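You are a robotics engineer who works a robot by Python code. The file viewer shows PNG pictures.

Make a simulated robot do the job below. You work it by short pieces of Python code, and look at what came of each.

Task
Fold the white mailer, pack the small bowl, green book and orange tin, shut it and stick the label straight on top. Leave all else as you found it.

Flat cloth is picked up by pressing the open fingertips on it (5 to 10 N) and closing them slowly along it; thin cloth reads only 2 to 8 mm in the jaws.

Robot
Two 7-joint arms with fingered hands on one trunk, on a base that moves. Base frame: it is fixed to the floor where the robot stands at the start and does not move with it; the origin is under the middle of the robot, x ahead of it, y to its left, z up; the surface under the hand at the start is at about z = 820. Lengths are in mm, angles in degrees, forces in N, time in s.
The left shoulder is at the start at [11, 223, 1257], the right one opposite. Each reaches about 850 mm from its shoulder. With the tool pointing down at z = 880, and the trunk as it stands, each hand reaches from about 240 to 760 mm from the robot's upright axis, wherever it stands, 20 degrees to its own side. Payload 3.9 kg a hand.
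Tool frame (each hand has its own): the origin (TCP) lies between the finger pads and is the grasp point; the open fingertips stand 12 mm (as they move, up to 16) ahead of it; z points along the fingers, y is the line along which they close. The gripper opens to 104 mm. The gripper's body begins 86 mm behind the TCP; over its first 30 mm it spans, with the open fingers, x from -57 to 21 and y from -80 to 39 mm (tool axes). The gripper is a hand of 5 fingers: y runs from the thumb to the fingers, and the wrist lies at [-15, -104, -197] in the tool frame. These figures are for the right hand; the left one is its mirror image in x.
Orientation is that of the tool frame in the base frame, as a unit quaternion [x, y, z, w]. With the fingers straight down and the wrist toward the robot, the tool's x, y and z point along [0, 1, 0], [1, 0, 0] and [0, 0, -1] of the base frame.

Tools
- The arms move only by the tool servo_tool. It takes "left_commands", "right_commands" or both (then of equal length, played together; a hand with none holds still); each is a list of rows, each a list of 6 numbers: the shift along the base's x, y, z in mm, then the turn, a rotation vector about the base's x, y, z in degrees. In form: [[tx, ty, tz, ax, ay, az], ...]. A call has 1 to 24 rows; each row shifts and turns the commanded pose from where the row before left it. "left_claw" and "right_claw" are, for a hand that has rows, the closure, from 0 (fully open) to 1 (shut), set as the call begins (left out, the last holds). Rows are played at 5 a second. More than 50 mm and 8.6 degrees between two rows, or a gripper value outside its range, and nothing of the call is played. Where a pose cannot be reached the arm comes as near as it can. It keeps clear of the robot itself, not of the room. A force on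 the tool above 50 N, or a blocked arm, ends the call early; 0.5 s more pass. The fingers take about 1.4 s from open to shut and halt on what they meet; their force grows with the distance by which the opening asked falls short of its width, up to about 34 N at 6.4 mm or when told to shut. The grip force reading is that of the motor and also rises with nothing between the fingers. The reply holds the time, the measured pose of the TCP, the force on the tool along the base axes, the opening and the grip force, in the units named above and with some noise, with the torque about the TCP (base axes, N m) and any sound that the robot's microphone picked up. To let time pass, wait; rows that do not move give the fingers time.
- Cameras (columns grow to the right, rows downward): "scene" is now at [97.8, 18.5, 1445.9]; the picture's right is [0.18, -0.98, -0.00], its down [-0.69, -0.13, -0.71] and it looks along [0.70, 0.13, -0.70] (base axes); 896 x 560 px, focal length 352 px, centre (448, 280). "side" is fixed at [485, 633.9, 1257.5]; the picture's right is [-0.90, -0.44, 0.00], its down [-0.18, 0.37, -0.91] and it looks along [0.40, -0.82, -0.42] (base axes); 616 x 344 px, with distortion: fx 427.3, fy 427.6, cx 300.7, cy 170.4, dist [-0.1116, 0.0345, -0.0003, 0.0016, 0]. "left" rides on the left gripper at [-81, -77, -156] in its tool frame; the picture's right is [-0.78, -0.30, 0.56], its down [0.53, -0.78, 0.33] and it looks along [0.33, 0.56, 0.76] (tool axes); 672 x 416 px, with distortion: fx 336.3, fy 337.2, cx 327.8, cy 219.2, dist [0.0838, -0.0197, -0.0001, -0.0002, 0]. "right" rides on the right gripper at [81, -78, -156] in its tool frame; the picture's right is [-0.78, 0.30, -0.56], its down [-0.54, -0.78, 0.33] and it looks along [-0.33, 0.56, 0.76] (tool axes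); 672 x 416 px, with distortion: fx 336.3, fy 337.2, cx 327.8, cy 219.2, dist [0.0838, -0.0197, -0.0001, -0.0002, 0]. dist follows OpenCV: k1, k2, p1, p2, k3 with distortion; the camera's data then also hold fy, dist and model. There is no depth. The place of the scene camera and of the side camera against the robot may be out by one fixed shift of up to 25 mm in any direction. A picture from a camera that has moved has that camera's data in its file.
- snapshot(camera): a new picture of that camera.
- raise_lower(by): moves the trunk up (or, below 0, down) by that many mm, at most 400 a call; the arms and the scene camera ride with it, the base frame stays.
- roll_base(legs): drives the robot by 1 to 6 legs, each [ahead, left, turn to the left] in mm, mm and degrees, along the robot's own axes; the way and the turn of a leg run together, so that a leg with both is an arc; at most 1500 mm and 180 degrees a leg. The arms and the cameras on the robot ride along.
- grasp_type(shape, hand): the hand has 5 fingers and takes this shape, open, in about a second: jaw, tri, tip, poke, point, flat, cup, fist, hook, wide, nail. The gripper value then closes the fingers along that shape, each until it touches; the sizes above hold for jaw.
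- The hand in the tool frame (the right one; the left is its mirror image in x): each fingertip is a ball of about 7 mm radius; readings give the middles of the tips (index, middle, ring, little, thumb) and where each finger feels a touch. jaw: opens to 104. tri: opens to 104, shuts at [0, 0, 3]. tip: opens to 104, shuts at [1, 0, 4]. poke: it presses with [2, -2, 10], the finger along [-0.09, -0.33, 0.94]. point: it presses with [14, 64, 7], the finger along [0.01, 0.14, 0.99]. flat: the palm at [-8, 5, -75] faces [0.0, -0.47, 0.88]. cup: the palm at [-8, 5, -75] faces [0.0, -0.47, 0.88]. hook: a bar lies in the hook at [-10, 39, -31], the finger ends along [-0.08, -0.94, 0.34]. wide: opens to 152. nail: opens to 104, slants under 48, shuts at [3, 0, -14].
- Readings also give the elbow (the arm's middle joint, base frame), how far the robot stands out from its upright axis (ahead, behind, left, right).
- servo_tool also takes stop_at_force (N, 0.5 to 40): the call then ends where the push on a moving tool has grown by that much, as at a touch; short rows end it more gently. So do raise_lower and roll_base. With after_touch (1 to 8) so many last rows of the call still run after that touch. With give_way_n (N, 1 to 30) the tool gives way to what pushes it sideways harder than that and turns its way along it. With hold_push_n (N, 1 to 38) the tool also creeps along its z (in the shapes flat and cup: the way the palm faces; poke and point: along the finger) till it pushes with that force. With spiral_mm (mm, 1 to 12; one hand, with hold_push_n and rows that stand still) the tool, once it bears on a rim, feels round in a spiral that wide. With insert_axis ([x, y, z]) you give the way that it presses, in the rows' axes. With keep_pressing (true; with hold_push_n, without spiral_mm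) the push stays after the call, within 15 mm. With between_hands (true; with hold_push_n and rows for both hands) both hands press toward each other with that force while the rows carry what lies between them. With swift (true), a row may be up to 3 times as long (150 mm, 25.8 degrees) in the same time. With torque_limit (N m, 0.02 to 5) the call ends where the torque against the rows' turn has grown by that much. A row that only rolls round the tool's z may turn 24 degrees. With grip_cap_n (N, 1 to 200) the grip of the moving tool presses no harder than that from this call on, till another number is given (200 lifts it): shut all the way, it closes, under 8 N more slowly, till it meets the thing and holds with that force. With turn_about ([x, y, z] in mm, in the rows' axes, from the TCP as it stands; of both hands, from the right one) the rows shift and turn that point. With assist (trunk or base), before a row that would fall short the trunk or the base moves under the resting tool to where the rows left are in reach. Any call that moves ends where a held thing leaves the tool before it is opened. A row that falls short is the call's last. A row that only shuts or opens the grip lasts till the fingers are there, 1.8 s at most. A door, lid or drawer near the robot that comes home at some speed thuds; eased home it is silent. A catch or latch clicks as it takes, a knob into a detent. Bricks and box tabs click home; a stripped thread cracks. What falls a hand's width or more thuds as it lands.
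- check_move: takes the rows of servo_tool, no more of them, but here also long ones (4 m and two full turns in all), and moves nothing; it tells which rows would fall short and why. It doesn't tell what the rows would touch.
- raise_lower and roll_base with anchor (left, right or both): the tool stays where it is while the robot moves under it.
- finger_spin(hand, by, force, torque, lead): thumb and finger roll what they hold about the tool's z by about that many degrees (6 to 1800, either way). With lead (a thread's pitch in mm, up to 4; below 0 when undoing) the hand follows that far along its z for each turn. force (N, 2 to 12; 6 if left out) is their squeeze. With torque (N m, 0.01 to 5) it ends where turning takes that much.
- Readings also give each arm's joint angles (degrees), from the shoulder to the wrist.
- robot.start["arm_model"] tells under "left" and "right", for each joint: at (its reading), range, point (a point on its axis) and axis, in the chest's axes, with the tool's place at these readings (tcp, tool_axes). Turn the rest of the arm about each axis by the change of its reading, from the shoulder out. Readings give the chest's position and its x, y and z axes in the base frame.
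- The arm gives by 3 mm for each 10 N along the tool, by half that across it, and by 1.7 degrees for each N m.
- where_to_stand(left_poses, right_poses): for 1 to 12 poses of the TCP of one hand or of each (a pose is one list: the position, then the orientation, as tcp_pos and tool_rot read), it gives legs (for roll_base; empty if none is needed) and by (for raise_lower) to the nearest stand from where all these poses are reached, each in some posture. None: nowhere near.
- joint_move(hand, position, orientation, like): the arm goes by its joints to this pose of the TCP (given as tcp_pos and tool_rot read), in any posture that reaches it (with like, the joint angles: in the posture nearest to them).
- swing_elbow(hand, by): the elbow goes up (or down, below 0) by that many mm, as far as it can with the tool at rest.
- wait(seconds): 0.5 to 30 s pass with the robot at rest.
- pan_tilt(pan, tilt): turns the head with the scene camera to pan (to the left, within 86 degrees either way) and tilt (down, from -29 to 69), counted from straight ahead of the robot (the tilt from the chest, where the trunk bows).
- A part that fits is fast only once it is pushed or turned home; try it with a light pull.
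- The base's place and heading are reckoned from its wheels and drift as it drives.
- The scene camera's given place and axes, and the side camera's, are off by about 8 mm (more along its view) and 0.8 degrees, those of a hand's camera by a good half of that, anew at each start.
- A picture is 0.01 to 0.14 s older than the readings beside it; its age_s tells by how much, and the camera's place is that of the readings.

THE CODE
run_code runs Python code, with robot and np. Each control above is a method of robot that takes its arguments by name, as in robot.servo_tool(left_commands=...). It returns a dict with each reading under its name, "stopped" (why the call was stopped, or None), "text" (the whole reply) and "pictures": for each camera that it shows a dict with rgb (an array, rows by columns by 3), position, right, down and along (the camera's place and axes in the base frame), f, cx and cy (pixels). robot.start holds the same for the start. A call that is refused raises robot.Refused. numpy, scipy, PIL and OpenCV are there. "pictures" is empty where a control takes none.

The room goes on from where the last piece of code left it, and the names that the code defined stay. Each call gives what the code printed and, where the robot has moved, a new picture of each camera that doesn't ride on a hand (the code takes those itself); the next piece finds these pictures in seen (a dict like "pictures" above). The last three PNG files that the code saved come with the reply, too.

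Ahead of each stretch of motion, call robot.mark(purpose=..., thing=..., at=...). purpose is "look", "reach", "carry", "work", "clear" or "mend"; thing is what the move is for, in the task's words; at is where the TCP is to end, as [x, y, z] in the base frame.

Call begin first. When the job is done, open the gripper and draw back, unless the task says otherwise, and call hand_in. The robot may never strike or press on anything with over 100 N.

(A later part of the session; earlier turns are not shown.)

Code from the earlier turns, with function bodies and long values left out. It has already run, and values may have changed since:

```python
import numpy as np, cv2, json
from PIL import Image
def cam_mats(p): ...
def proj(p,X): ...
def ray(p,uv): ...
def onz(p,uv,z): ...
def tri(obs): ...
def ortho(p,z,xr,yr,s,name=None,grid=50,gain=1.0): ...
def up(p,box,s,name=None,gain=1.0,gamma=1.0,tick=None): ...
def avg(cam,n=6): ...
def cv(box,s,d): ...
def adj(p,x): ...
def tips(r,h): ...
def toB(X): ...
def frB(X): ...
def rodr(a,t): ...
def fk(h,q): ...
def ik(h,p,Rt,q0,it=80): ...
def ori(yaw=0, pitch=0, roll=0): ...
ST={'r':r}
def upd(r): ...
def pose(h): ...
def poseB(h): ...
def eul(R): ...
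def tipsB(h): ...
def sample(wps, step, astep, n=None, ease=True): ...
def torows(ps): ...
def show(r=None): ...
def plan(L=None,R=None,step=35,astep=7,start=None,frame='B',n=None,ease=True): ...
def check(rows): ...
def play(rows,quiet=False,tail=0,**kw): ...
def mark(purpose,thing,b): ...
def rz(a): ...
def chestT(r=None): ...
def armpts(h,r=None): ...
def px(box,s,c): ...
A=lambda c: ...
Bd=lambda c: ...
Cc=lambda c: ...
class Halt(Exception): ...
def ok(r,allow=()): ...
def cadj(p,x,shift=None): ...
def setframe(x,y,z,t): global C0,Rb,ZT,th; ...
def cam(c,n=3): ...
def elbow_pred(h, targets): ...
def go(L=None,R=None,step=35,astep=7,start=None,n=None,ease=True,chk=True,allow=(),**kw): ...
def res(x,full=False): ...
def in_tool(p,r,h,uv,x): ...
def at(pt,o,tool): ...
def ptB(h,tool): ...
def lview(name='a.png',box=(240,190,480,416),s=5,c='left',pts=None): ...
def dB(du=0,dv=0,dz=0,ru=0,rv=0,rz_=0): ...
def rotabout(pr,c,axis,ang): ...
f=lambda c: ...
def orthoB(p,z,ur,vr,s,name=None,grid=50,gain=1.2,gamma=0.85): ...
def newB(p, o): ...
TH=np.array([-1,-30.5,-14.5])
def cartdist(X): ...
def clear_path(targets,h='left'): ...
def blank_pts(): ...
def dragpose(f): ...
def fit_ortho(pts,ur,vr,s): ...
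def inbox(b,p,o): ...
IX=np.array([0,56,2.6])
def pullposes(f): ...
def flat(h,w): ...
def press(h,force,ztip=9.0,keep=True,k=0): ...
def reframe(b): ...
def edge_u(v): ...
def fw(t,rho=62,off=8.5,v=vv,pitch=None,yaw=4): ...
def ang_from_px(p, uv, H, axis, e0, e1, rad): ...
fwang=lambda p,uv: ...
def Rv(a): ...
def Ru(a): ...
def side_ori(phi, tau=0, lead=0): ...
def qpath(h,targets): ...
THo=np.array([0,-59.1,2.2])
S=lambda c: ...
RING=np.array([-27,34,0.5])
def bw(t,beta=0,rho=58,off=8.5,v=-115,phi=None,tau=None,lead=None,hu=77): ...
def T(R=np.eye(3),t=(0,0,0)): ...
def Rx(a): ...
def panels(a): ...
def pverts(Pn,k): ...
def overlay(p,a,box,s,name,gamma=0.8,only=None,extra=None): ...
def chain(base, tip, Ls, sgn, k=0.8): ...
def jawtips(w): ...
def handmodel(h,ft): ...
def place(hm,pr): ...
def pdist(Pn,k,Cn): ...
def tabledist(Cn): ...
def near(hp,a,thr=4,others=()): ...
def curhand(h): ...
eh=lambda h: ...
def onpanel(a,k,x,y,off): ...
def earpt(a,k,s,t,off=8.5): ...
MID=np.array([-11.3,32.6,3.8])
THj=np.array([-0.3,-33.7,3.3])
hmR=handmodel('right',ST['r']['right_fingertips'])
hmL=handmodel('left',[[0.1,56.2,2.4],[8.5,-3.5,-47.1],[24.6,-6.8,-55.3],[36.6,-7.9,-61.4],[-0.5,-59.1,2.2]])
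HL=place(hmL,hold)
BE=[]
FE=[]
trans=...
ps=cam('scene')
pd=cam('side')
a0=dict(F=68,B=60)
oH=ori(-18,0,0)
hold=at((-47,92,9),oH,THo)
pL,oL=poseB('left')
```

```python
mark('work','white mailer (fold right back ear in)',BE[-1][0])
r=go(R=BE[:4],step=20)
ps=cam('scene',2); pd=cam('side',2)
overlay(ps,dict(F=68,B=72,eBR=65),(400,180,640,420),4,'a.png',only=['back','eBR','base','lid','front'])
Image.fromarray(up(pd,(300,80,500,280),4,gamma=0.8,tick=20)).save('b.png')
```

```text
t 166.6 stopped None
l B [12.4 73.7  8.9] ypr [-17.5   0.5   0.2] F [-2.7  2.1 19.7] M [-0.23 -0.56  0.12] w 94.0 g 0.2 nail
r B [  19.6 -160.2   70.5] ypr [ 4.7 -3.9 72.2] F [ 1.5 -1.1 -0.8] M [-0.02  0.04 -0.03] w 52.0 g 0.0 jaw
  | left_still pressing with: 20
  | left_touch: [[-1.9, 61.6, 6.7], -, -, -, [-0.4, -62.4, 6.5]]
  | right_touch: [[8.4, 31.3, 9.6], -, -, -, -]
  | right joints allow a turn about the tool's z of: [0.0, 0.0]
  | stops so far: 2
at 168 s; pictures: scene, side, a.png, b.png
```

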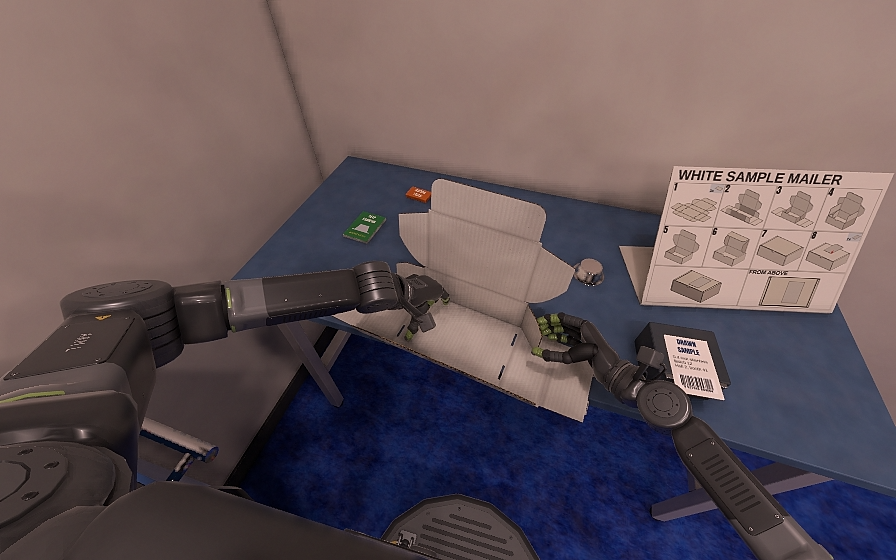

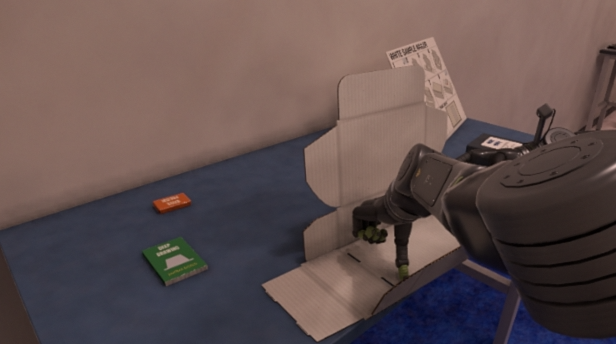

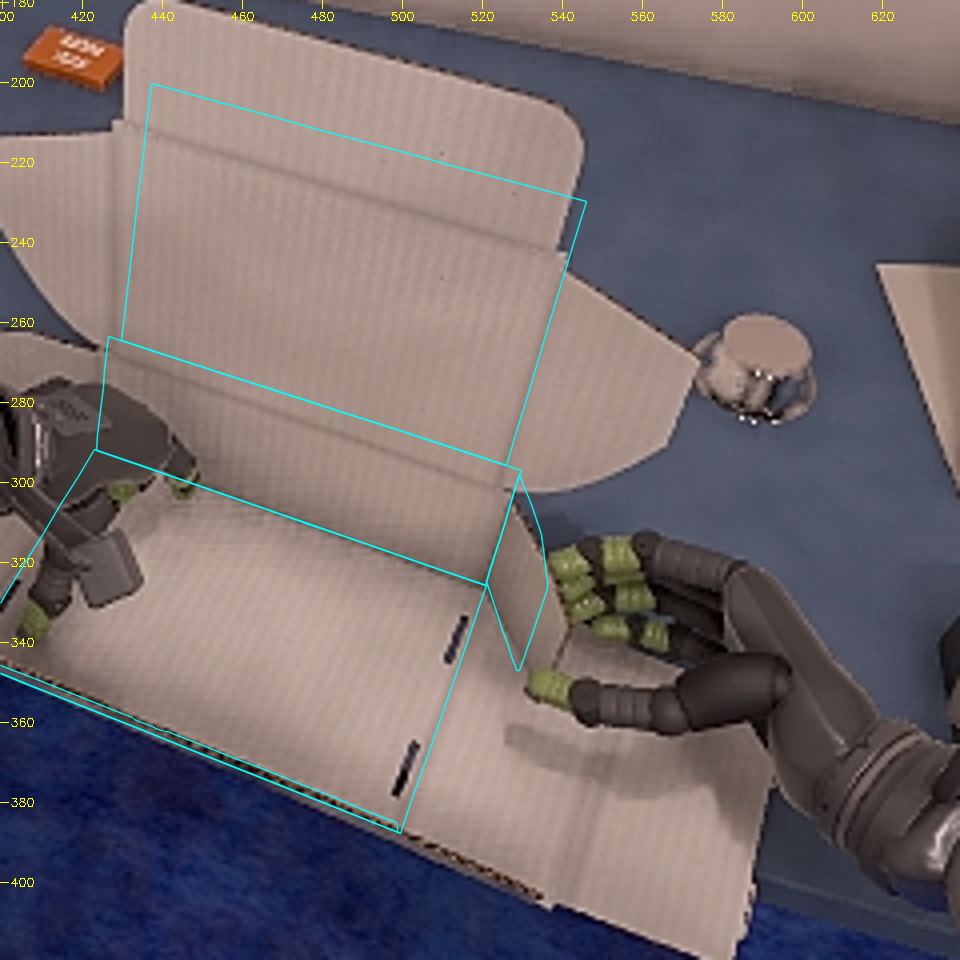

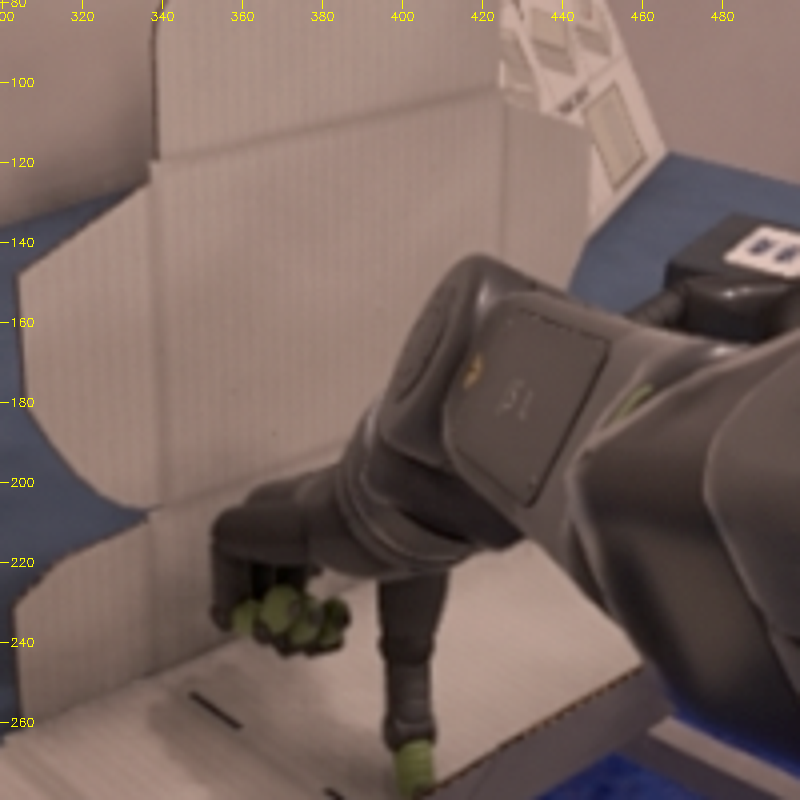

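```python
print(ST['r']['right_joint angles'], [j['range'] for j in robot.start['arm_model']['right']['joints']] if 'joints' in robot.start['arm_model']['right'] else robot.start['arm_model']['right'].keys())
r=go(R=BE[4:],step=20)
print(ST['r']['right_joint angles'])
ps=cam('scene',2)
overlay(ps,dict(F=68,B=72,eBR=142),(400,220,640,420),4,'a.png',only=['back','eBR','base','front'])
```

```text
[10.3, 32.0, -37.0, 92.3, 91.5, -17.9, 19.2] dict_keys(['at', 'range', 'point', 'axis', 'slides', 'tcp', 'tool_axes'])
t 172.1 stopped None
l B [13.2 73.1  9.1] ypr [-17.6   1.6  -0.1] F [ 0.6  0.8 20.2] M [-0.33 -0.9   0.12] w 94.9 g 0.0 nail
r B [ 45.1 -79.7  84.1] ypr [ -4.4 -13.1  71.5] F [ 0.3 -0.6  1.4] M [-0.01 -0.03 -0.1 ] w 52.0 g 0.1 jaw
  | left_still pressing with: 20
  | left_touch: [[-3.4, 59.7, 7.6], -, -, -, [0.0, -64.2, 5.7]]
  | right_touch: [-, [-15.2, 39.2, 7.4], -, -, -]
  | right joints allow a turn about the tool's z of: [170.0, -120.0]
  | stops so far: 2
[10.2, 12.6, -28.9, 92.5, 40.1, -30.7, 63.7]
at 173 s; pictures: scene, side, a.png
```

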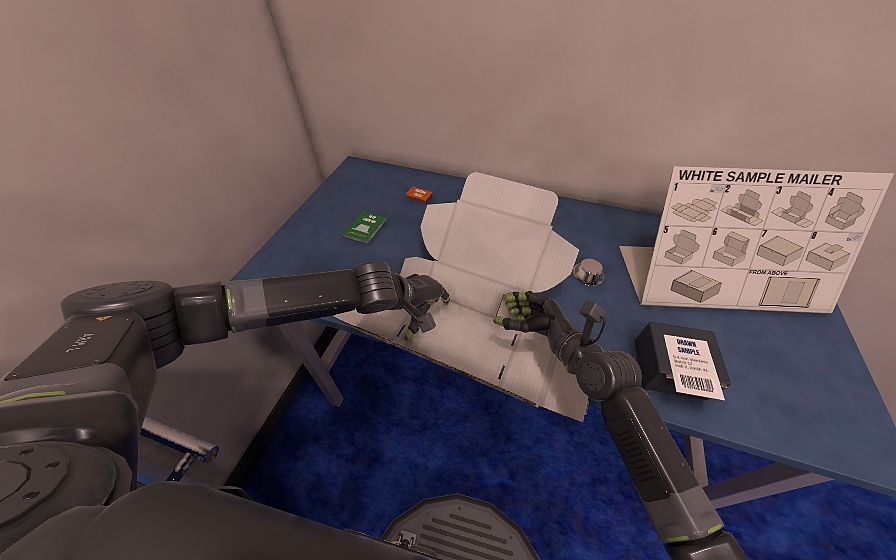

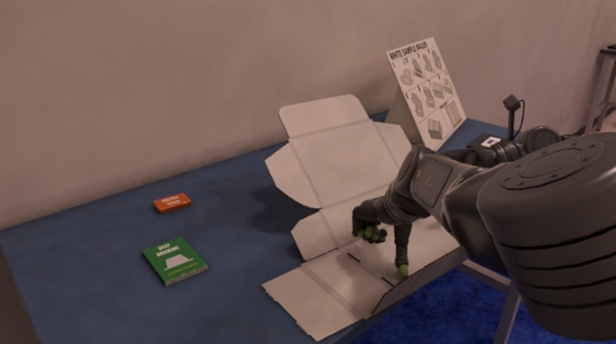

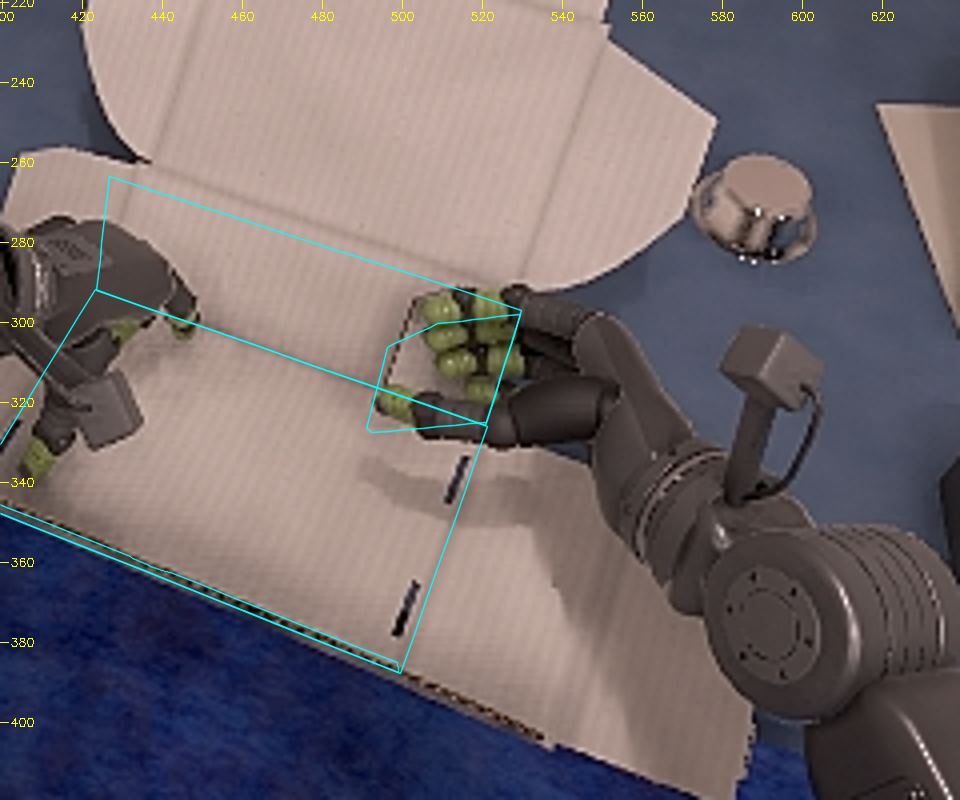

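```python
qpath('right',trans+FE)
rows=plan(R=trans,step=30); print(len(rows['right_commands'])); check(rows)
```

```text
[  25. -112.   86.] q [  7.  20. -30.  97.  45. -26.  61.] err 0.0 elbow [-318. -487.  151.] J6 [ -81. -298.  150.]
[  25. -169.   74.] q [ 17.  39. -50.  94.  82.  -7.  40.] err 0.0 elbow [-269. -576.  212.] J6 [ -69. -363.  131.]
[   0 -200   70] q [  7.  42. -42. 100.  68.  -6.  44.] err 0.0 elbow [-310. -596.  211.] J6 [-104. -389.  130.]
[ -60 -218   66] q [ -6.  45. -36. 108.  63.  -4.  44.] err 0.0 elbow [-362. -617.  218.] J6 [-164. -407.  126.]
[ -77. -212.   46.] q [ -6.  45. -41. 107.  60.   1.  40.] err 0.0 elbow [-362. -617.  217.] J6 [-180. -401.  107.]
[ -75. -170.   43.] q [ -8.  33. -35. 105.  55.  -7.  36.] err 0.0 elbow [-384. -568.  180.] J6 [-178. -359.  104.]
[ -69. -170.   43.] q [ -7.  34. -35. 105.  56.  -7.  37.] err 0.0 elbow [-377. -569.  180.] J6 [-172. -359.  104.]
[ -51. -170.   51.] q [ -1.  37. -41. 103.  59.  -4.  36.] err 0.0 elbow [-348. -578.  189.] J6 [-153. -361.  108.]
[ -29. -166.   54.] q [  7.  39. -48.  99.  62.   0.  37.] err 0.0 elbow [-313. -582.  199.] J6 [-129. -359.  107.]
[ -13. -154.   57.] q [  9.  36. -47.  97.  62.  -2.  37.] err 0.0 elbow [-304. -569.  193.] J6 [-114. -347.  111.]
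[  -7. -136.   63.] q [  8.  32. -43.  97.  59.  -7.  36.] err 0.0 elbow [-309. -546.  178.] J6 [-107. -329.  116.]
[ -11. -114.   68.] q [  5.  26. -38.  98.  54. -12.  36.] err 0.0 elbow [-325. -519.  161.] J6 [-111. -307.  121.]
[-20. -97.  68.] q [  3.  22. -36.  98.  50. -14.  36.] err 0.0 elbow [-337. -499.  151.] J6 [-120. -290.  121.]
[-30. -85.  65.] q [  2.  19. -35.  98.  46. -15.  36.] err 0.0 elbow [-348. -486.  146.] J6 [-130. -277.  119.]
10
CHECK: every row is in reach
right fingertips at the last pose, as now bent (base frame): [[466.0, -133.0, 868.0], [464.0, -141.0, 853.0], [461.0, -150.0, 840.0], [456.0, -167.0, 831.0], [404.0, -110.0, 858.0]]
at 175 s; pictures: scene, side
```

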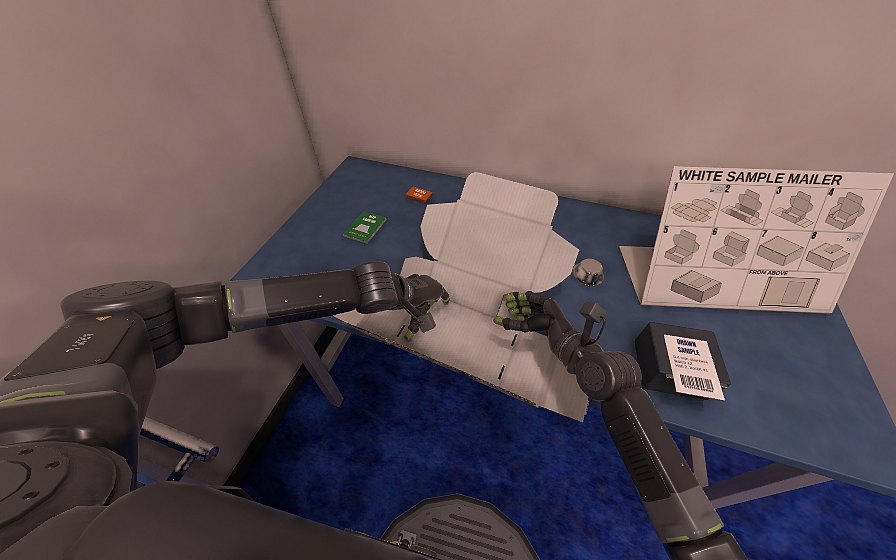

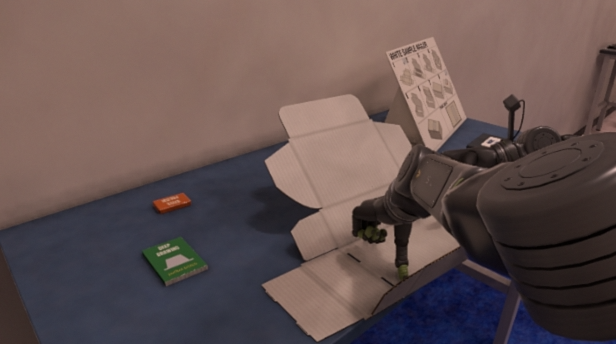

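```python
mark('reach','white mailer (right front ear)',trans[-1][0])
r=go(R=trans[:5],step=25)
print(ST['r']['right_joint angles'])
ps=cam('scene',2); pr_=cam('right',2)
overlay(ps,dict(F=68,B=58,eBR=80),(400,220,640,440),4,'a.png',only=['back','eBR','base','front','eFR'])
overlay(pr_,dict(F=68,B=58,eBR=80),(100,60,560,416),2.4,'b.png',only=['back','eBR','base','front','eFR','outR'])
```

```text
t 178.5 stopped None
l B [12.9 73.2  9.2] ypr [-17.5   1.3   0.2] F [ 0.7  1.9 19.7] M [-0.33 -0.91  0.15] w 95.2 g 0.0 nail
r B [ -75.7 -210.6   43.8] ypr [ 2.2  4.2 64.8] F [-0.3  0.6  1.1] M [-0.   -0.01 -0.02] w 51.4 g 0.0 jaw
  | left_still pressing with: 20
  | left_touch: [[-3.3, 60.2, 7.6], -, -, -, [0.5, -64.8, 5.1]]
  | right joints allow a turn about the tool's z of: [160.0, -300.0]
  | stops so far: 2
[-5.6, 44.6, -40.9, 106.7, 63.8, 0.8, 36.4]
at 179 s; pictures: scene, side, a.png, b.png
```

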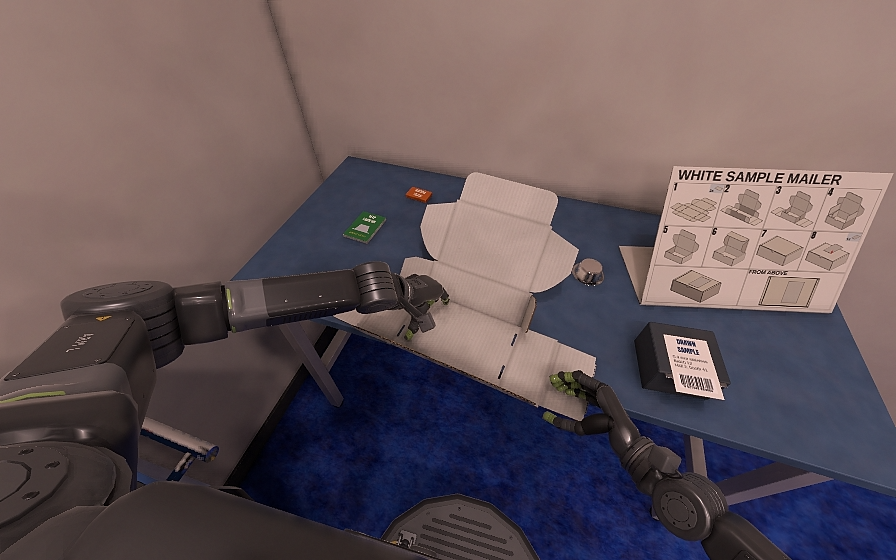

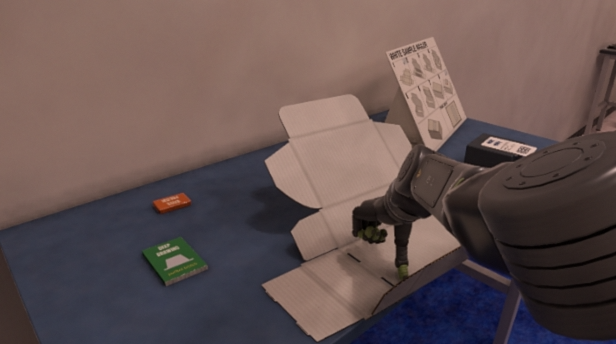

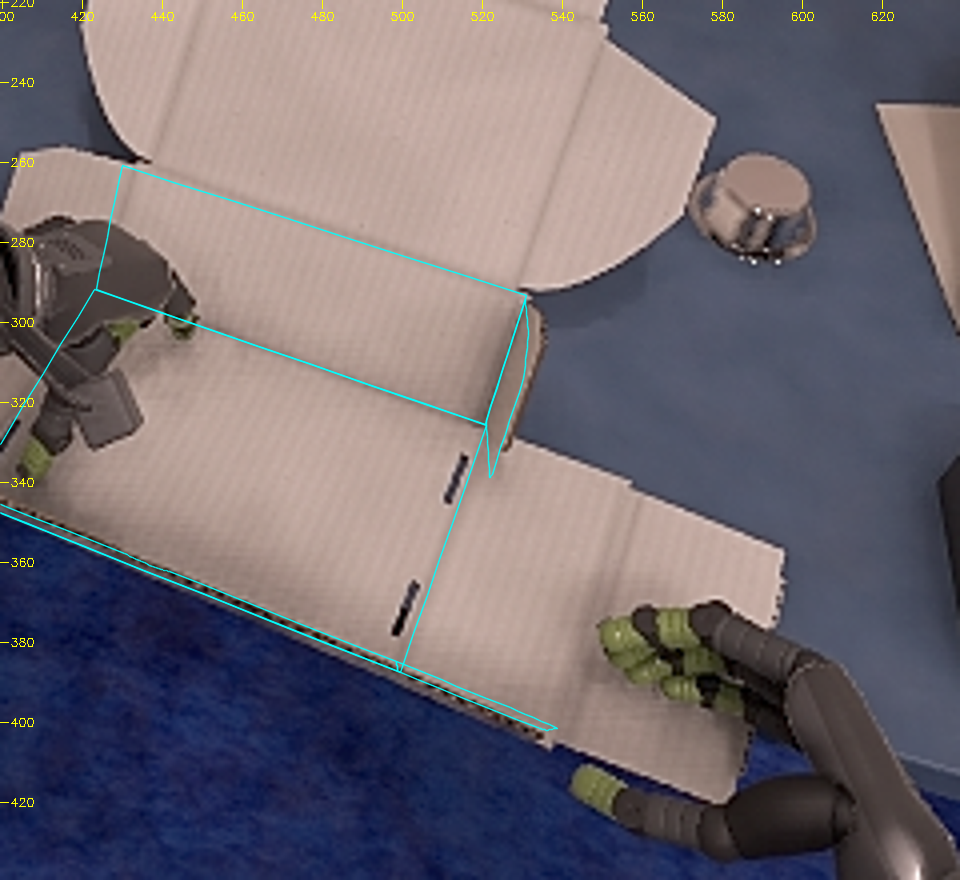

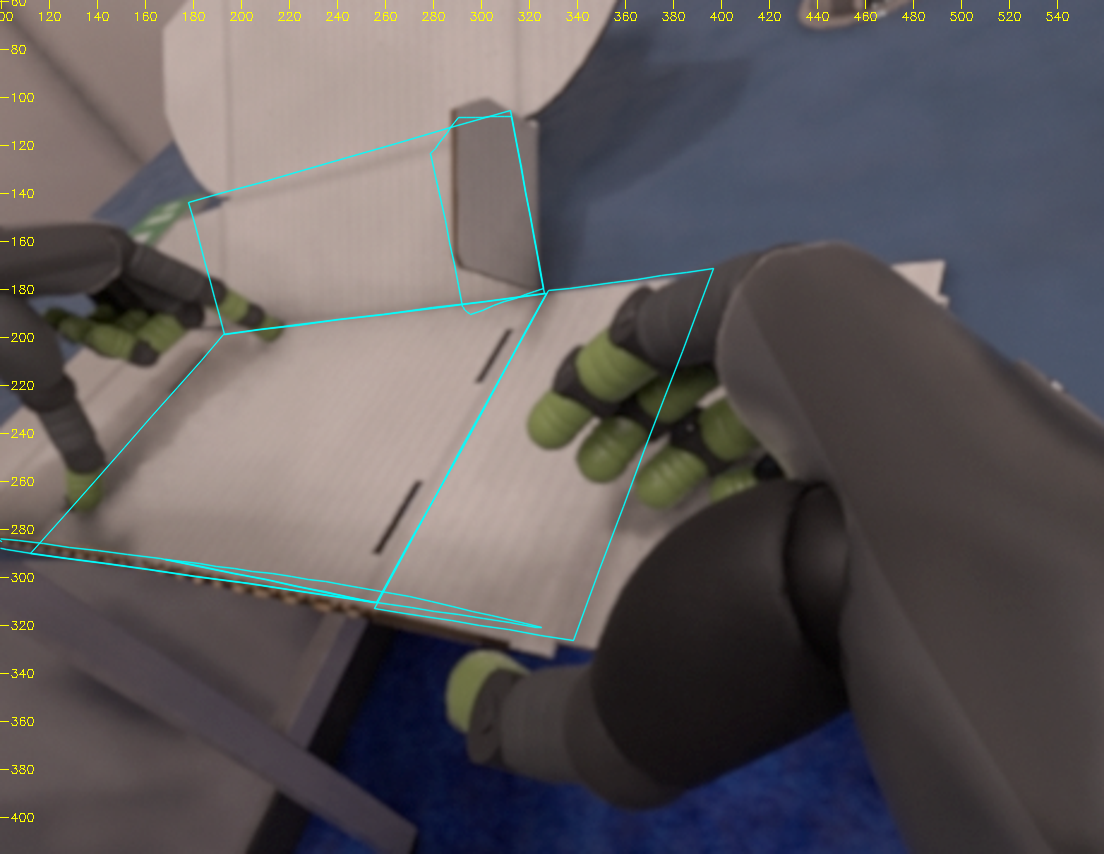

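```python
a1=dict(F=65,B=50,eBR=77)
overlay(ps,a1,(400,220,640,440),4,'a.png',only=['back','eBR','base','front','eFR','outR','inR','lid'])
FE2=[(p+[0,0,4],o) for p,o in FE]
for (p,o),psi in zip(FE2,[0,15,40,65,90,115,130,142]):
    t=p+o@THj
    print(p.round(1),t.round(1),near(place(hmR,(p,o)),dict(a1,F=72,eFR=psi),others=[curhand('left')]))
print(tipsB('right').round(1))
```

```text
[ -69.5 -169.6   46.8] [-103.  -168.    42.4] eFR:{tD: 3}
[ -51.4 -169.6   55.2] [ -84.7 -168.8   49.3] eFR:{tD: -3}
[ -28.5 -166.2   57.8] [ -61.7 -165.8   50.8] eFR:{tD: -1}
[ -13.3 -154.4   61. ] [ -46.5 -154.1   54. ] 
[  -7.  -135.9   66.5] [ -40.2 -135.5   59.6] eBR:{mD: -2, rD: 3}
[ -11.2 -114.1   71.6] [ -44.3 -113.8   64.6] eBR:{mM: 4, rM: -7, rD: -7, lD: -1}
[-19.5 -97.1  71.8] [-52.7 -96.7  64.9] eFR:{tD: 2} eBR:{rM: 1, lM: -8, lD: -8}
[-30.  -84.5  69.3] [-63.2 -84.1  62.3] eFR:{tP: 1, tD: -5} eBR:{lP: 3, lM: 0}
[[ -42.8 -203.2   50.1]
 [ -41.4 -210.8   34.7]
 [ -40.8 -221.    20.6]
 [ -36.4 -237.8   12.8]
 [-109.3 -209.1   39.7]]
at 179 s; pictures: a.png
```

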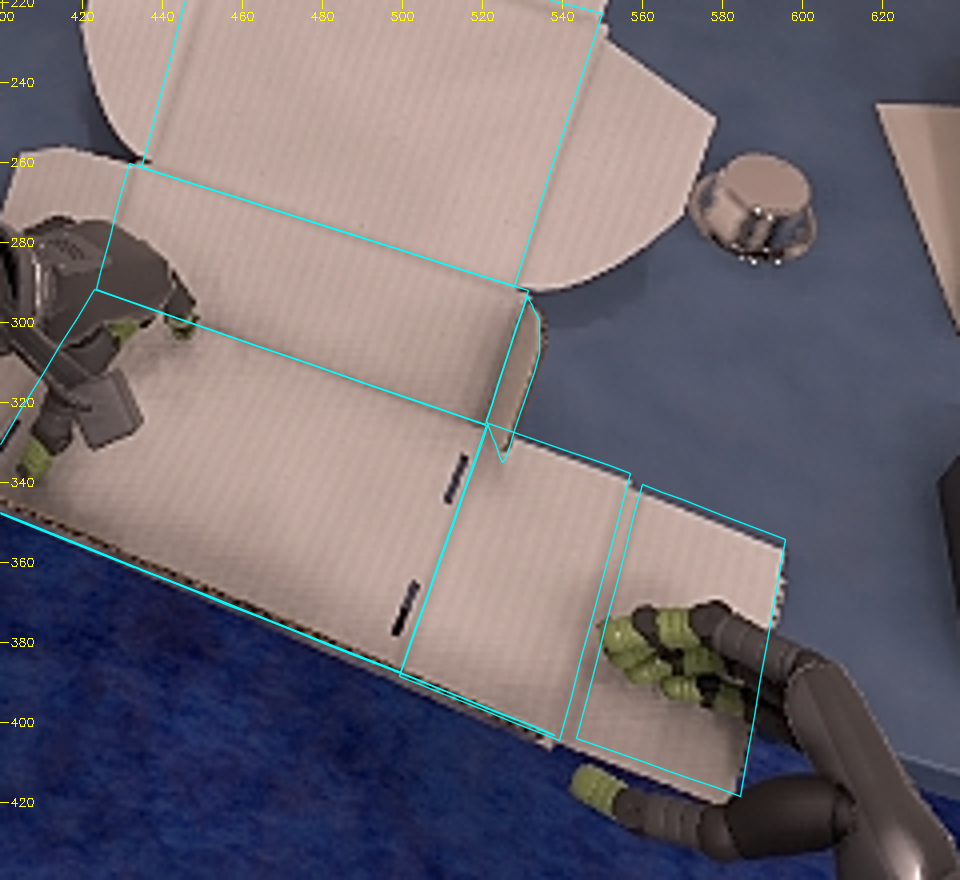

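```python
mark('work','white mailer (fold right front ear in)',FE2[-1][0])
r=go(R=[(trans[5][0]+[-2,0,4],trans[5][1])]+FE2[1:5],step=20)
ps=cam('scene',1)
overlay(ps,dict(F=75,B=50,eBR=77,eFR=90),(400,220,640,440),4,'a.png',only=['back','eBR','base','front','eFR'])
```

```text
t 181.8 stopped None
l B [13.  73.1  9. ] ypr [-17.6   1.5   0.1] F [ 0.6  1.4 19.3] M [-0.34 -0.91  0.12] w 95.8 g 0.0 nail
r B [  -8.6 -138.4   68.9] ypr [ 4.3  9.  65. ] F [-0.4 -1.   1.3] M [-0.03 -0.01  0.06] w 51.1 g 0.1 jaw
  | left_still pressing with: 20
  | left_touch: [[-2.0, 60.1, 7.9], -, -, -, [-0.2, -64.2, 5.2]]
  | right_touch: [-, [-12.1, 37.4, 9.3], -, -, [3.7, -35.6, 11.4]]
  | right joints allow a turn about the tool's z of: [90.0, 0.0]
  | stops so far: 2
at 182 s; pictures: scene, side, a.png
```

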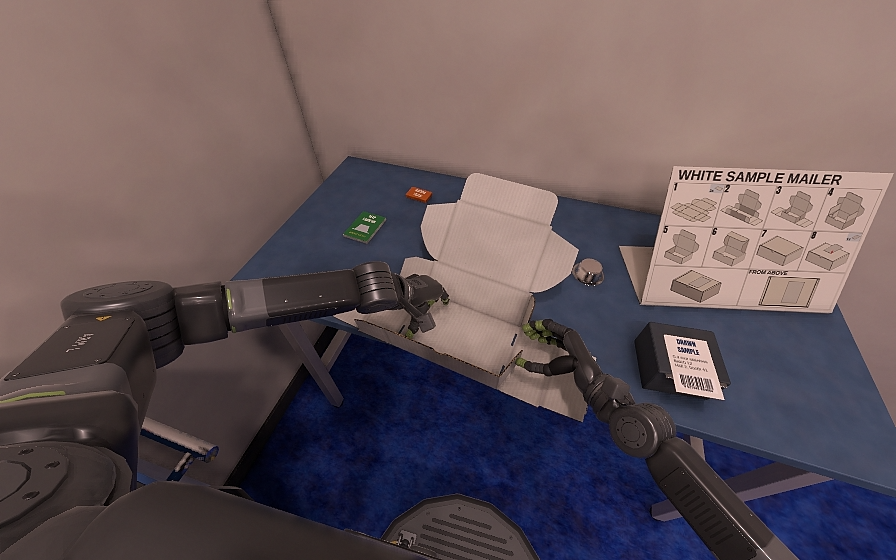

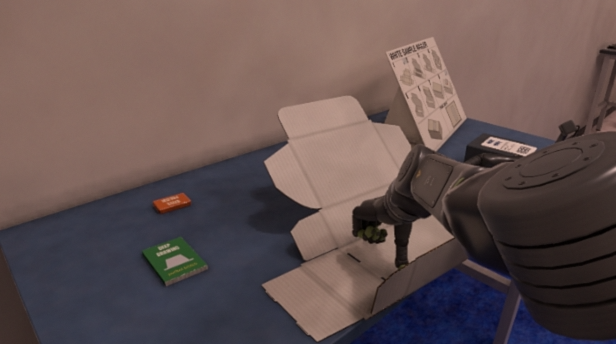

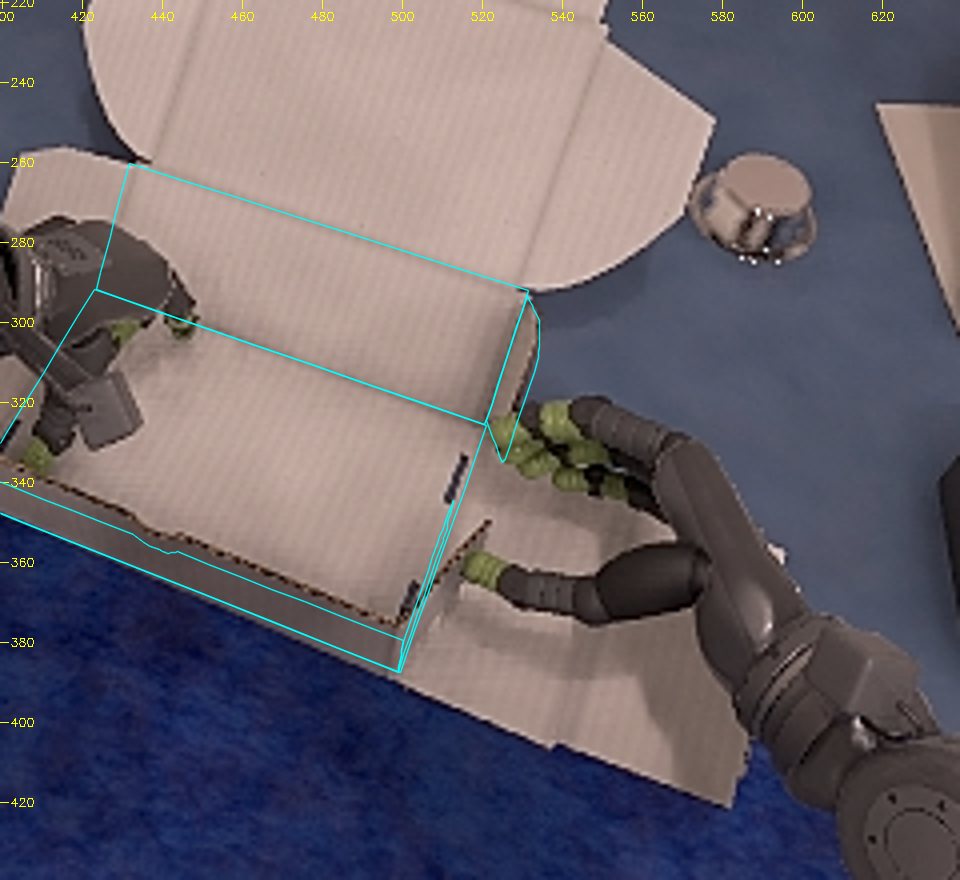

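```python
for F_,psi in [(80,95),(72,115),(66,130),(62,142)]:
    print(F_,psi,earpt(dict(F=F_,eFR=psi),'eFR',52,47,9.5).round(1))
oF=FE2[-1][1]
W=[at(earpt(dict(F=F_,eFR=psi),'eFR',52,47,9.5),oF,THj) for F_,psi in [(80,95),(72,115),(66,130),(62,142)]]
r=go(R=W,step=18)
ps=cam('scene',1)
overlay(ps,dict(F=62,B=50,eBR=77,eFR=142),(400,220,640,440),4,'a.png',only=['back','eBR','base','front','eFR'])
```

```text
80 95 [ -32.8 -122.9   56.4]
72 115 [ -42.4 -104.6   61.5]
66 130 [-53.6 -91.9  62.6]
62 142 [-63.7 -82.9  61. ]
t 186.1 stopped None
l B [13.1 73.5  9. ] ypr [-17.6   1.5  -0. ] F [ 0.8  0.5 20. ] M [-0.36 -0.88  0.1 ] w 93.9 g 0.1 nail
r B [-30.7 -81.6  66.5] ypr [ 4.2  9.2 64.5] F [-0.2 -1.  -0.1] M [ 0.   -0.03  0.05] w 51.1 g 0.1 jaw
  | left_still pressing with: 20
  | left_touch: [[-3.1, 61.3, 7.8], -, -, -, [0.0, -63.8, 4.9]]
  | right_touch: [-, -, -, -, [4.3, -37.3, 11.8]]
  | right joints allow a turn about the tool's z of: [30.0, -260.0]
  | stops so far: 2
at 186 s; pictures: scene, side, a.png
```

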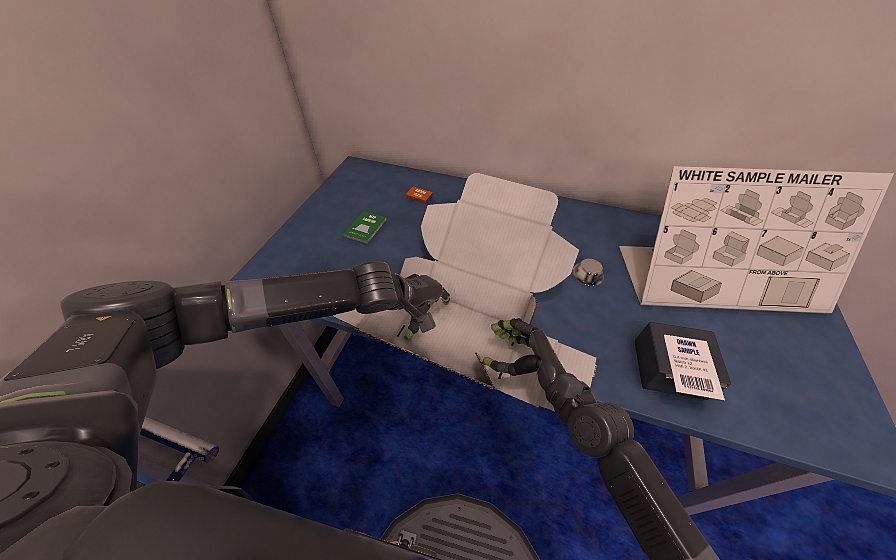

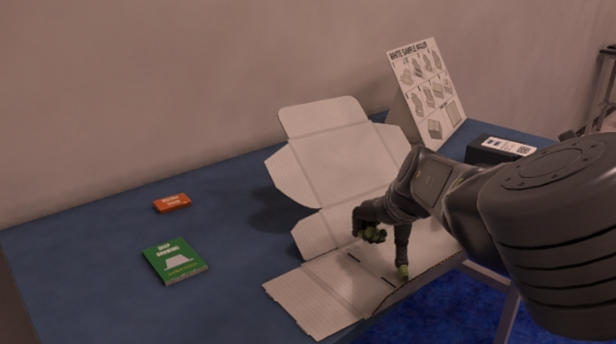

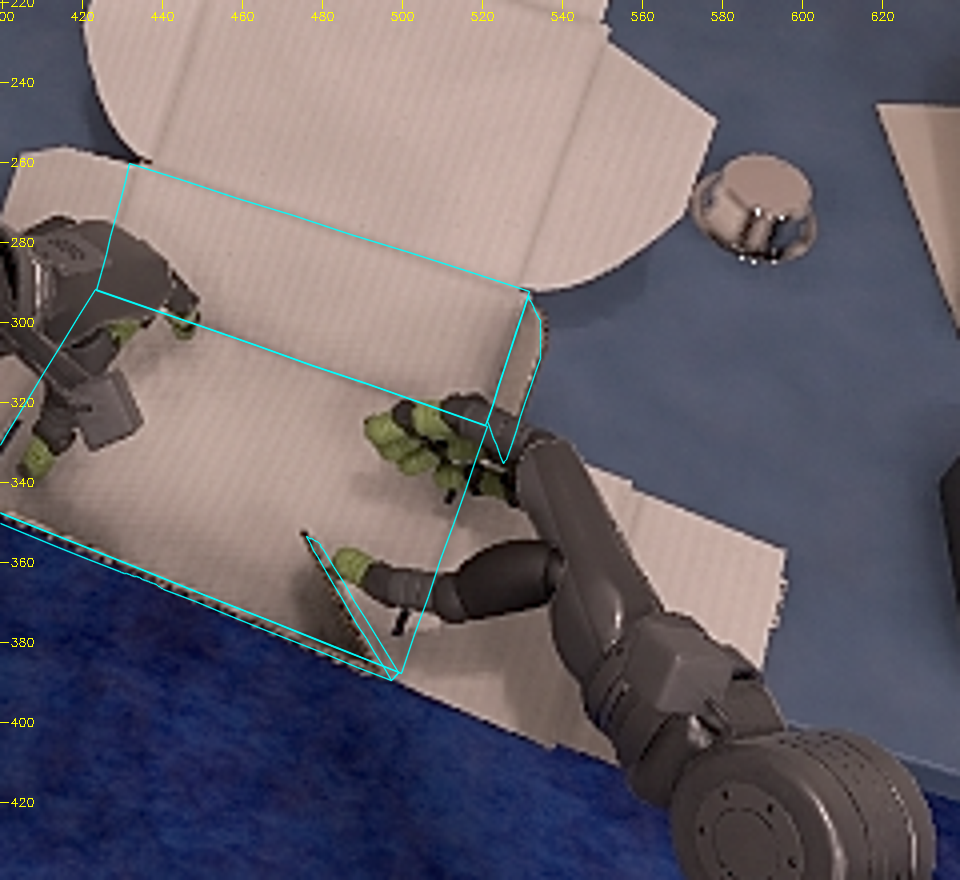

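```python
def nailtips(w,h='left'):
    f=(103.6-w)/2
    T_=np.array([[0,56-f,2.6],[-9.7,-4.2,-47.9],[-24.6,-6.8,-55.3],[-37.2,-7.7,-62.8],[0,-59+f,2.2]])
    if h=='left': T_[:,0]*=-1
    return T_
def Fangle(hp,part=('thenar','tP','tD')):
    Cn,Rr,Nm=hp; idx=[i for i,n in enumerate(Nm) if n in part]
    for F_ in range(125,35,-1):
        d=pdist(panels(dict(F=F_)),'front',Cn[idx])-Rr[idx]
        if d.min()<0: return F_+1,Nm[idx[d.argmin()]]
    return None
for ui in (-25,-15):
  for w in (103.6,80,60,50):
    for pit in (8,0,-10,-20):
        T_=nailtips(w); o=ori(-8,pit,0); pr=at((ui,20,8),o,T_[0]); hp=place(handmodel('left',T_),pr)
        print(ui,w,pit,Fangle(hp),'thumb',(pr[0]+o@T_[4]).round(),near(hp,dict(F=90,B=90)))
```

```text
-25 103.6 8 (60, 'thenar') thumb [-138.   36.   -8.] base:{iD: -1} front:{iP: 1, mM: -6, mD: -6, rP: 2, rM: -9, rD: 0, lP: -2, lM: -9, palm: -1} table:iD 1
-25 103.6 0 (62, 'thenar') thumb [-139.   36.    8.] base:{iD: -1} front:{mM: -7, mD: -7, rM: -5, rD: -5, lP: 4, lM: -8, lD: -2} table:iD 1
-25 103.6 -10 (64, 'tP') thumb [-137.   36.   28.] base:{iD: -1} front:{mM: 0, mD: -5, rM: -5, rD: -5, lM: -6, lD: -6} table:iD 1
-25 103.6 -20 (64, 'tP') thumb [-132.   35.   48.] base:{iD: -1} table:iD 1
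-25 80 8 (70, 'thenar') thumb [-115.   33.   -4.] base:{iD: -1} front:{mM: 0, mD: -6, rM: -6, rD: -8, lM: -6, lD: -6} table:iD 1
-25 80 0 (76, 'thenar') thumb [-116.   33.    8.] base:{iD: -1} front:{mD: -3, rM: -1, rD: -4, lM: -4, lD: -4} table:iD 1
-25 80 -10 (80, 'thenar') thumb [-114.   33.   24.] base:{iD: -1} table:iD 1
-25 80 -20 (82, 'tP') thumb [-110.   32.   40.] base:{iD: -1} table:iD 1
-25 60 8 (80, 'thenar') thumb [-95.  30.  -2.] base:{iD: -1} front:{mD: 0, rD: -1, lM: -1, lD: -1} table:iD 1
-25 60 0 (86, 'thenar') thumb [-96.  30.   8.] base:{iD: -1} table:iD 1
-25 60 -10 (90, 'thenar') thumb [-95.  30.  21.] base:{iD: -1} front:{thenar: 1, tP: 4} table:iD 1
-25 60 -20 (94, 'tP') thumb [-91.  29.  33.] base:{iD: -1} front:{thenar: -1, tP: -5} table:iD 1
-25 50 8 (126, 'tD') thumb [-85.  28.  -0.] base:{iD: -1, tD: 0} front:{rD: 4, lD: 3, tD: 0} table:iD 1
-25 50 0 (90, 'thenar') thumb [-86.  29.   8.] base:{iD: -1, tD: 3} front:{thenar: 0, tD: 0} table:iD 1
-25 50 -10 (95, 'thenar') thumb [-85.  28.  19.] base:{iD: -1} front:{thenar: -6, tP: -3, tD: -1} table:iD 1
-25 50 -20 (100, 'thenar') thumb [-82.  28.  29.] base:{iD: -1} front:{thenar: -3, tP: -11, tD: -3} table:iD 1
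-15 103.6 8 (69, 'thenar') thumb [-128.   36.   -8.] base:{iD: -1} front:{mM: -1, mD: -6, rM: -7, rD: -7, lM: -5, lD: -5, palm: 3} table:iD 1
-15 103.6 0 (74, 'thenar') thumb [-129.   36.    8.] base:{iD: -1} front:{mM: 3, mD: -5, rM: -2, rD: -5, lM: -6, lD: -6} table:iD 1
-15 103.6 -10 (77, 'thenar') thumb [-127.   36.   28.] base:{iD: -1} front:{lM: 4, lD: 4} table:iD 1
-15 103.6 -20 (77, 'tP') thumb [-122.   35.   48.] base:{iD: -1} table:iD 1
-15 80 8 (80, 'thenar') thumb [-105.   33.   -4.] base:{iD: -1} front:{mD: 0, rD: -1, lM: -1, lD: -1} table:iD 1
-15 80 0 (84, 'thenar') thumb [-106.   33.    8.] base:{iD: -1} table:iD 1
-15 80 -10 (88, 'thenar') thumb [-104.   33.   24.] base:{iD: -1} front:{thenar: 3} table:iD 1
-15 80 -20 (90, 'tP') thumb [-100.   32.   40.] base:{iD: -1} front:{thenar: 4, tP: 0} table:iD 1
-15 60 8 (126, 'tD') thumb [-85.  30.  -2.] base:{iD: -1, tD: 0} front:{thenar: 3, tD: 0} table:iD 1
-15 60 0 (93, 'thenar') thumb [-86.  30.   8.] base:{iD: -1, tD: 3} front:{thenar: -3, tD: 0} table:iD 1
-15 60 -10 (97, 'thenar') thumb [-85.  30.  21.] base:{iD: -1} front:{thenar: -9, tP: -6, tD: -1} table:iD 1
-15 60 -20 (101, 'tP') thumb [-81.  29.  33.] base:{iD: -1} front:{thenar: 1, tP: -10, tD: -4} table:iD 1
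-15 50 8 (126, 'tD') thumb [-75.  28.  -0.] base:{iD: -1, tD: -8} front:{thenar: -1, tP: 3, tD: -7} table:iD 1
-15 50 0 (126, 'tD') thumb [-76.  29.   8.] base:{iD: -1, tD: -2} front:{thenar: -9, tP: -1, tD: -8} table:iD 1
-15 50 -10 (126, 'tD') thumb [-75.  28.  19.] base:{iD: -1} front:{thenar: -14, tP: -11, tD: -8} table:iD 1
-15 50 -20 (118, 'tD') thumb [-72.  28.  29.] base:{iD: -1} front:{thenar: 3, tP: -10, tD: -9} table:iD 1
at 186 s; pictures: none, as the robot has not moved
```

```python
def sp(yaw,tau,phi=90): return rz(yaw)@side_ori(phi,tau,0)
a2=dict(F=63,B=50,eBR=77,eFR=85)
pR,oR=poseB('right'); pL,oL=poseB('left')
def hmJ(w,h='right'):
    T_=jawtips(w)
    if h=='left': T_[:,0]*=-1
    return handmodel(h,T_)
for yaw,tau,phi in [(-45,12,90),(-30,15,90),(-25,20,85),(-20,15,80),(-30,25,90)]:
    o=sp(yaw,tau,phi); pr=at((-60,-262,-9.5),o,(6,10,4))
    print(yaw,tau,phi,pr[0].round(),near(place(hmJ(10),pr),a2,thr=6))
    pre=(pr[0]-o[:,2]*[1,1,0]*38+[-8,0,0],o)
    qpath('right',[(np.array([-28,-165,70.]),oR),(np.array([-95,-250,45.]),sp(yaw*0.7,20,phi)),pre,pr])
```

```text
-45 12 90 [ -71. -259.  -15.] inR:{iM: -1, iD: -1}
[ -28. -165.   70.] q [  2.  36. -40. 103.  61.  -6.  35.] err 0.0 elbow [-331. -574.  187.] J6 [-129. -357.  124.]
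[ -95. -250.   45.] q [-37.   4.  -7. 114.  39.  -4.  37.] err 0.0 elbow [-561. -444.  185.] J6 [-284. -358.   98.]
[-105. -285.  -15.] q [-34.   8. -15.  95.  44.  27.  43.] err 0.0 elbow [-544. -464.  178.] J6 [-317. -350.   12.]
[ -71. -259.  -15.] q [-29.   4. -15.  93.  47.  24.  38.] err 0.0 elbow [-520. -439.  162.] J6 [-283. -323.   12.]
-30 15 90 [ -71. -262.  -14.] inR:{iM: -2, iD: -2}
[ -28. -165.   70.] q [  2.  36. -40. 103.  61.  -6.  35.] err 0.0 elbow [-331. -574.  187.] J6 [-129. -357.  124.]
[ -95. -250.   45.] q [-33.  19. -13. 113.  48.  -4.  38.] err 0.0 elbow [-519. -523.  186.] J6 [-261. -390.   98.]
[ -98. -293.  -14.] q [-29.  27. -23.  97.  52.  23.  46.] err 0.0 elbow [-489. -557.  191.] J6 [-285. -410.   22.]
[ -71. -262.  -14.] q [-25.  21. -23.  95.  53.  18.  41.] err 0.0 elbow [-478. -526.  171.] J6 [-259. -378.   22.]
-25 20 85 [ -72. -263.  -13.] inR:{iM: -2, iD: -2}
[ -28. -165.   70.] q [  2.  36. -40. 103.  61.  -6.  35.] err 0.0 elbow [-331. -574.  187.] J6 [-129. -357.  124.]
[ -95. -250.   45.] q [-32.  20. -11. 114.  48. -10.  42.] err 0.0 elbow [-514. -527.  185.] J6 [-252. -397.  107.]
[ -95. -295.  -13.] q [-31.  25. -16. 102.  52.   7.  45.] err 0.0 elbow [-502. -552.  193.] J6 [-270. -420.   49.]
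[ -72. -263.  -13.] q [-27.  17. -14. 101.  50.   1.  41.] err 0.0 elbow [-496. -510.  170.] J6 [-246. -388.   49.]
-20 15 80 [ -72. -263.  -12.] inR:{iM: 0, iD: 0}
[ -28. -165.   70.] q [  2.  36. -40. 103.  61.  -6.  35.] err 0.0 elbow [-331. -574.  187.] J6 [-129. -357.  124.]
[ -95. -250.   45.] q [-31.  21. -10. 115.  48. -15.  47.] err 0.0 elbow [-507. -533.  185.] J6 [-242. -403.  116.]
[ -92. -297.  -12.] q [-25.  37. -28.  99.  59.  15.  54.] err 0.0 elbow [-450. -602.  209.] J6 [-256. -440.   42.]
[ -72. -263.  -12.] q [-22.  30. -25.  98.  60.   8.  47.] err 0.0 elbow [-452. -564.  183.] J6 [-236. -405.   42.]
-30 25 90 [ -72. -262.  -13.] inR:{iM: -4, iD: -4}
[ -28. -165.   70.] q [  2.  36. -40. 103.  61.  -6.  35.] err 0.0 elbow [-331. -574.  187.] J6 [-129. -357.  124.]
[ -95. -250.   45.] q [-33.  19. -13. 113.  48.  -4.  38.] err 0.0 elbow [-519. -523.  186.] J6 [-261. -390.   98.]
[ -97. -292.  -13.] q [-35.  14.  -9. 105.  45.   2.  36.] err 0.0 elbow [-536. -499.  185.] J6 [-280. -400.   56.]
[ -72. -262.  -13.] q [-30.   7.  -8. 103.  43.  -3.  34.] err 0.0 elbow [-523. -458.  166.] J6 [-255. -370.   56.]
at 186 s; pictures: none, as the robot has not moved
```

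```python
oU=sp(-28,15,82); under=at((-58,-260,-13),oU,(6,10,4)); preU=(under[0]+[-24,-34,0],oU)
oF=ori(-8,-15,0); T0=nailtips(103.6)
hF=at((-27,20,9),oF,T0[0])
Lw=[(pL+[0,-5,25],oL),at((25,45,55),ori(-13,-15,0),T0[0]),at((-22,22,58),oF,T0[0]),at((-27,20,40),oF,T0[0]),at((-27,20,14),oF,T0[0])]
hmN=handmodel('left',T0)
for w in sample([(pL,oL)]+Lw,15,7): 
    s_=near(place(hmN,w),a2,thr=5)
    if s_: print('L',w[0].round(),s_)
Rw=[(np.array([-28,-165,70.]),oR),(np.array([-70,-255,52.]),sp(-12,20,86)),(preU[0]+[0,-4,35],oU),preU]
for w in sample([(pR,oR)]+Rw,15,7): 
    s_=near(place(hmJ(45 if w[0][1]>-200 else 15),w),a2,thr=5)
    if s_: print('R',w[0].round(),s_)
print(clear_path(Lw))
```

```text
L [13. 73.  9.] base:{iD: -1, tD: -5} back:{iD: 5} table:tD -3
L [13. 72. 16.] base:{tD: 2} table:tD 4
L [-80.  27.  31.] base:{iD: 5} front:{tP: 3}
R [-31. -82.  66.] eFR:{thenar: -1, tP: -8} eBR:{lP: 1, lM: 1}
R [-30. -89.  67.] eFR:{tP: -11, tD: 1} eBR:{lM: 2}
R [ -30. -104.   67.] eFR:{tP: -8, tD: -7}
R [ -30. -118.   68.] eFR:{tD: -6}
R [ -29. -133.   69.] eFR:{tD: 2}
R [ -81. -275.   36.] inR:{rD: 4}
(126, array([ 433.,  386., 1130.]), array([ 482.,   94., 1069.]), array([ 52.,  46., -83., 111.,  39., -67.,  55.]))
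at 186 s; pictures: none, as the robot has not moved
```

```python
mark('clear','white mailer (right front ear)',Rw[0][0])
go(R=Rw[:1],step=25,quiet=True)
mark('reach','white mailer (front wall and right side flap)',preU[0])
Rw[1]=(np.array([-78,-258,56.]),sp(-12,20,86))
Lw2=[(p+[0,0,5],o) for p,o in Lw]
go(L=Lw2,R=Rw[1:],step=25,right_claw=0.9)
print(tipsB('left').round(1))
ps=cam('scene',2)
overlay(ps,a2,(380,220,640,440),4,'a.png',only=['back','eBR','base','front','eFR','outR','inR'])
```

```text
t 191.0 stopped None
l B [-85.   30.8  27.6] ypr [ -8.  -17.   -0.1] F [-1.3  0.7  8.4] M [-0.05 -0.46  0.04] w 95.6 g 0.0 nail
r B [ -93.6 -291.6  -17.9] ypr [-30.2  -7.5  74.7] F [-0.4  1.  -0.7] M [-0.03  0.01 -0.03] w 10.1 g 0.0 jaw
  | left_touch: [[-1.9, 63.1, 7.0], -, -, -, -]
  | left joints allow a turn about the tool's z of: [200.0, -130.0]
  | right joints allow a turn about the tool's z of: [30.0, -300.0]
  | stops so far: 2
[[ -31.8   24.1    7.5]
 [ -73.8   39.1   74.6]
 [ -72.    53.9   82.5]
 [ -69.    66.2   89.9]
 [-142.    38.6   44.4]]
at 191 s; pictures: scene, side, a.png
```

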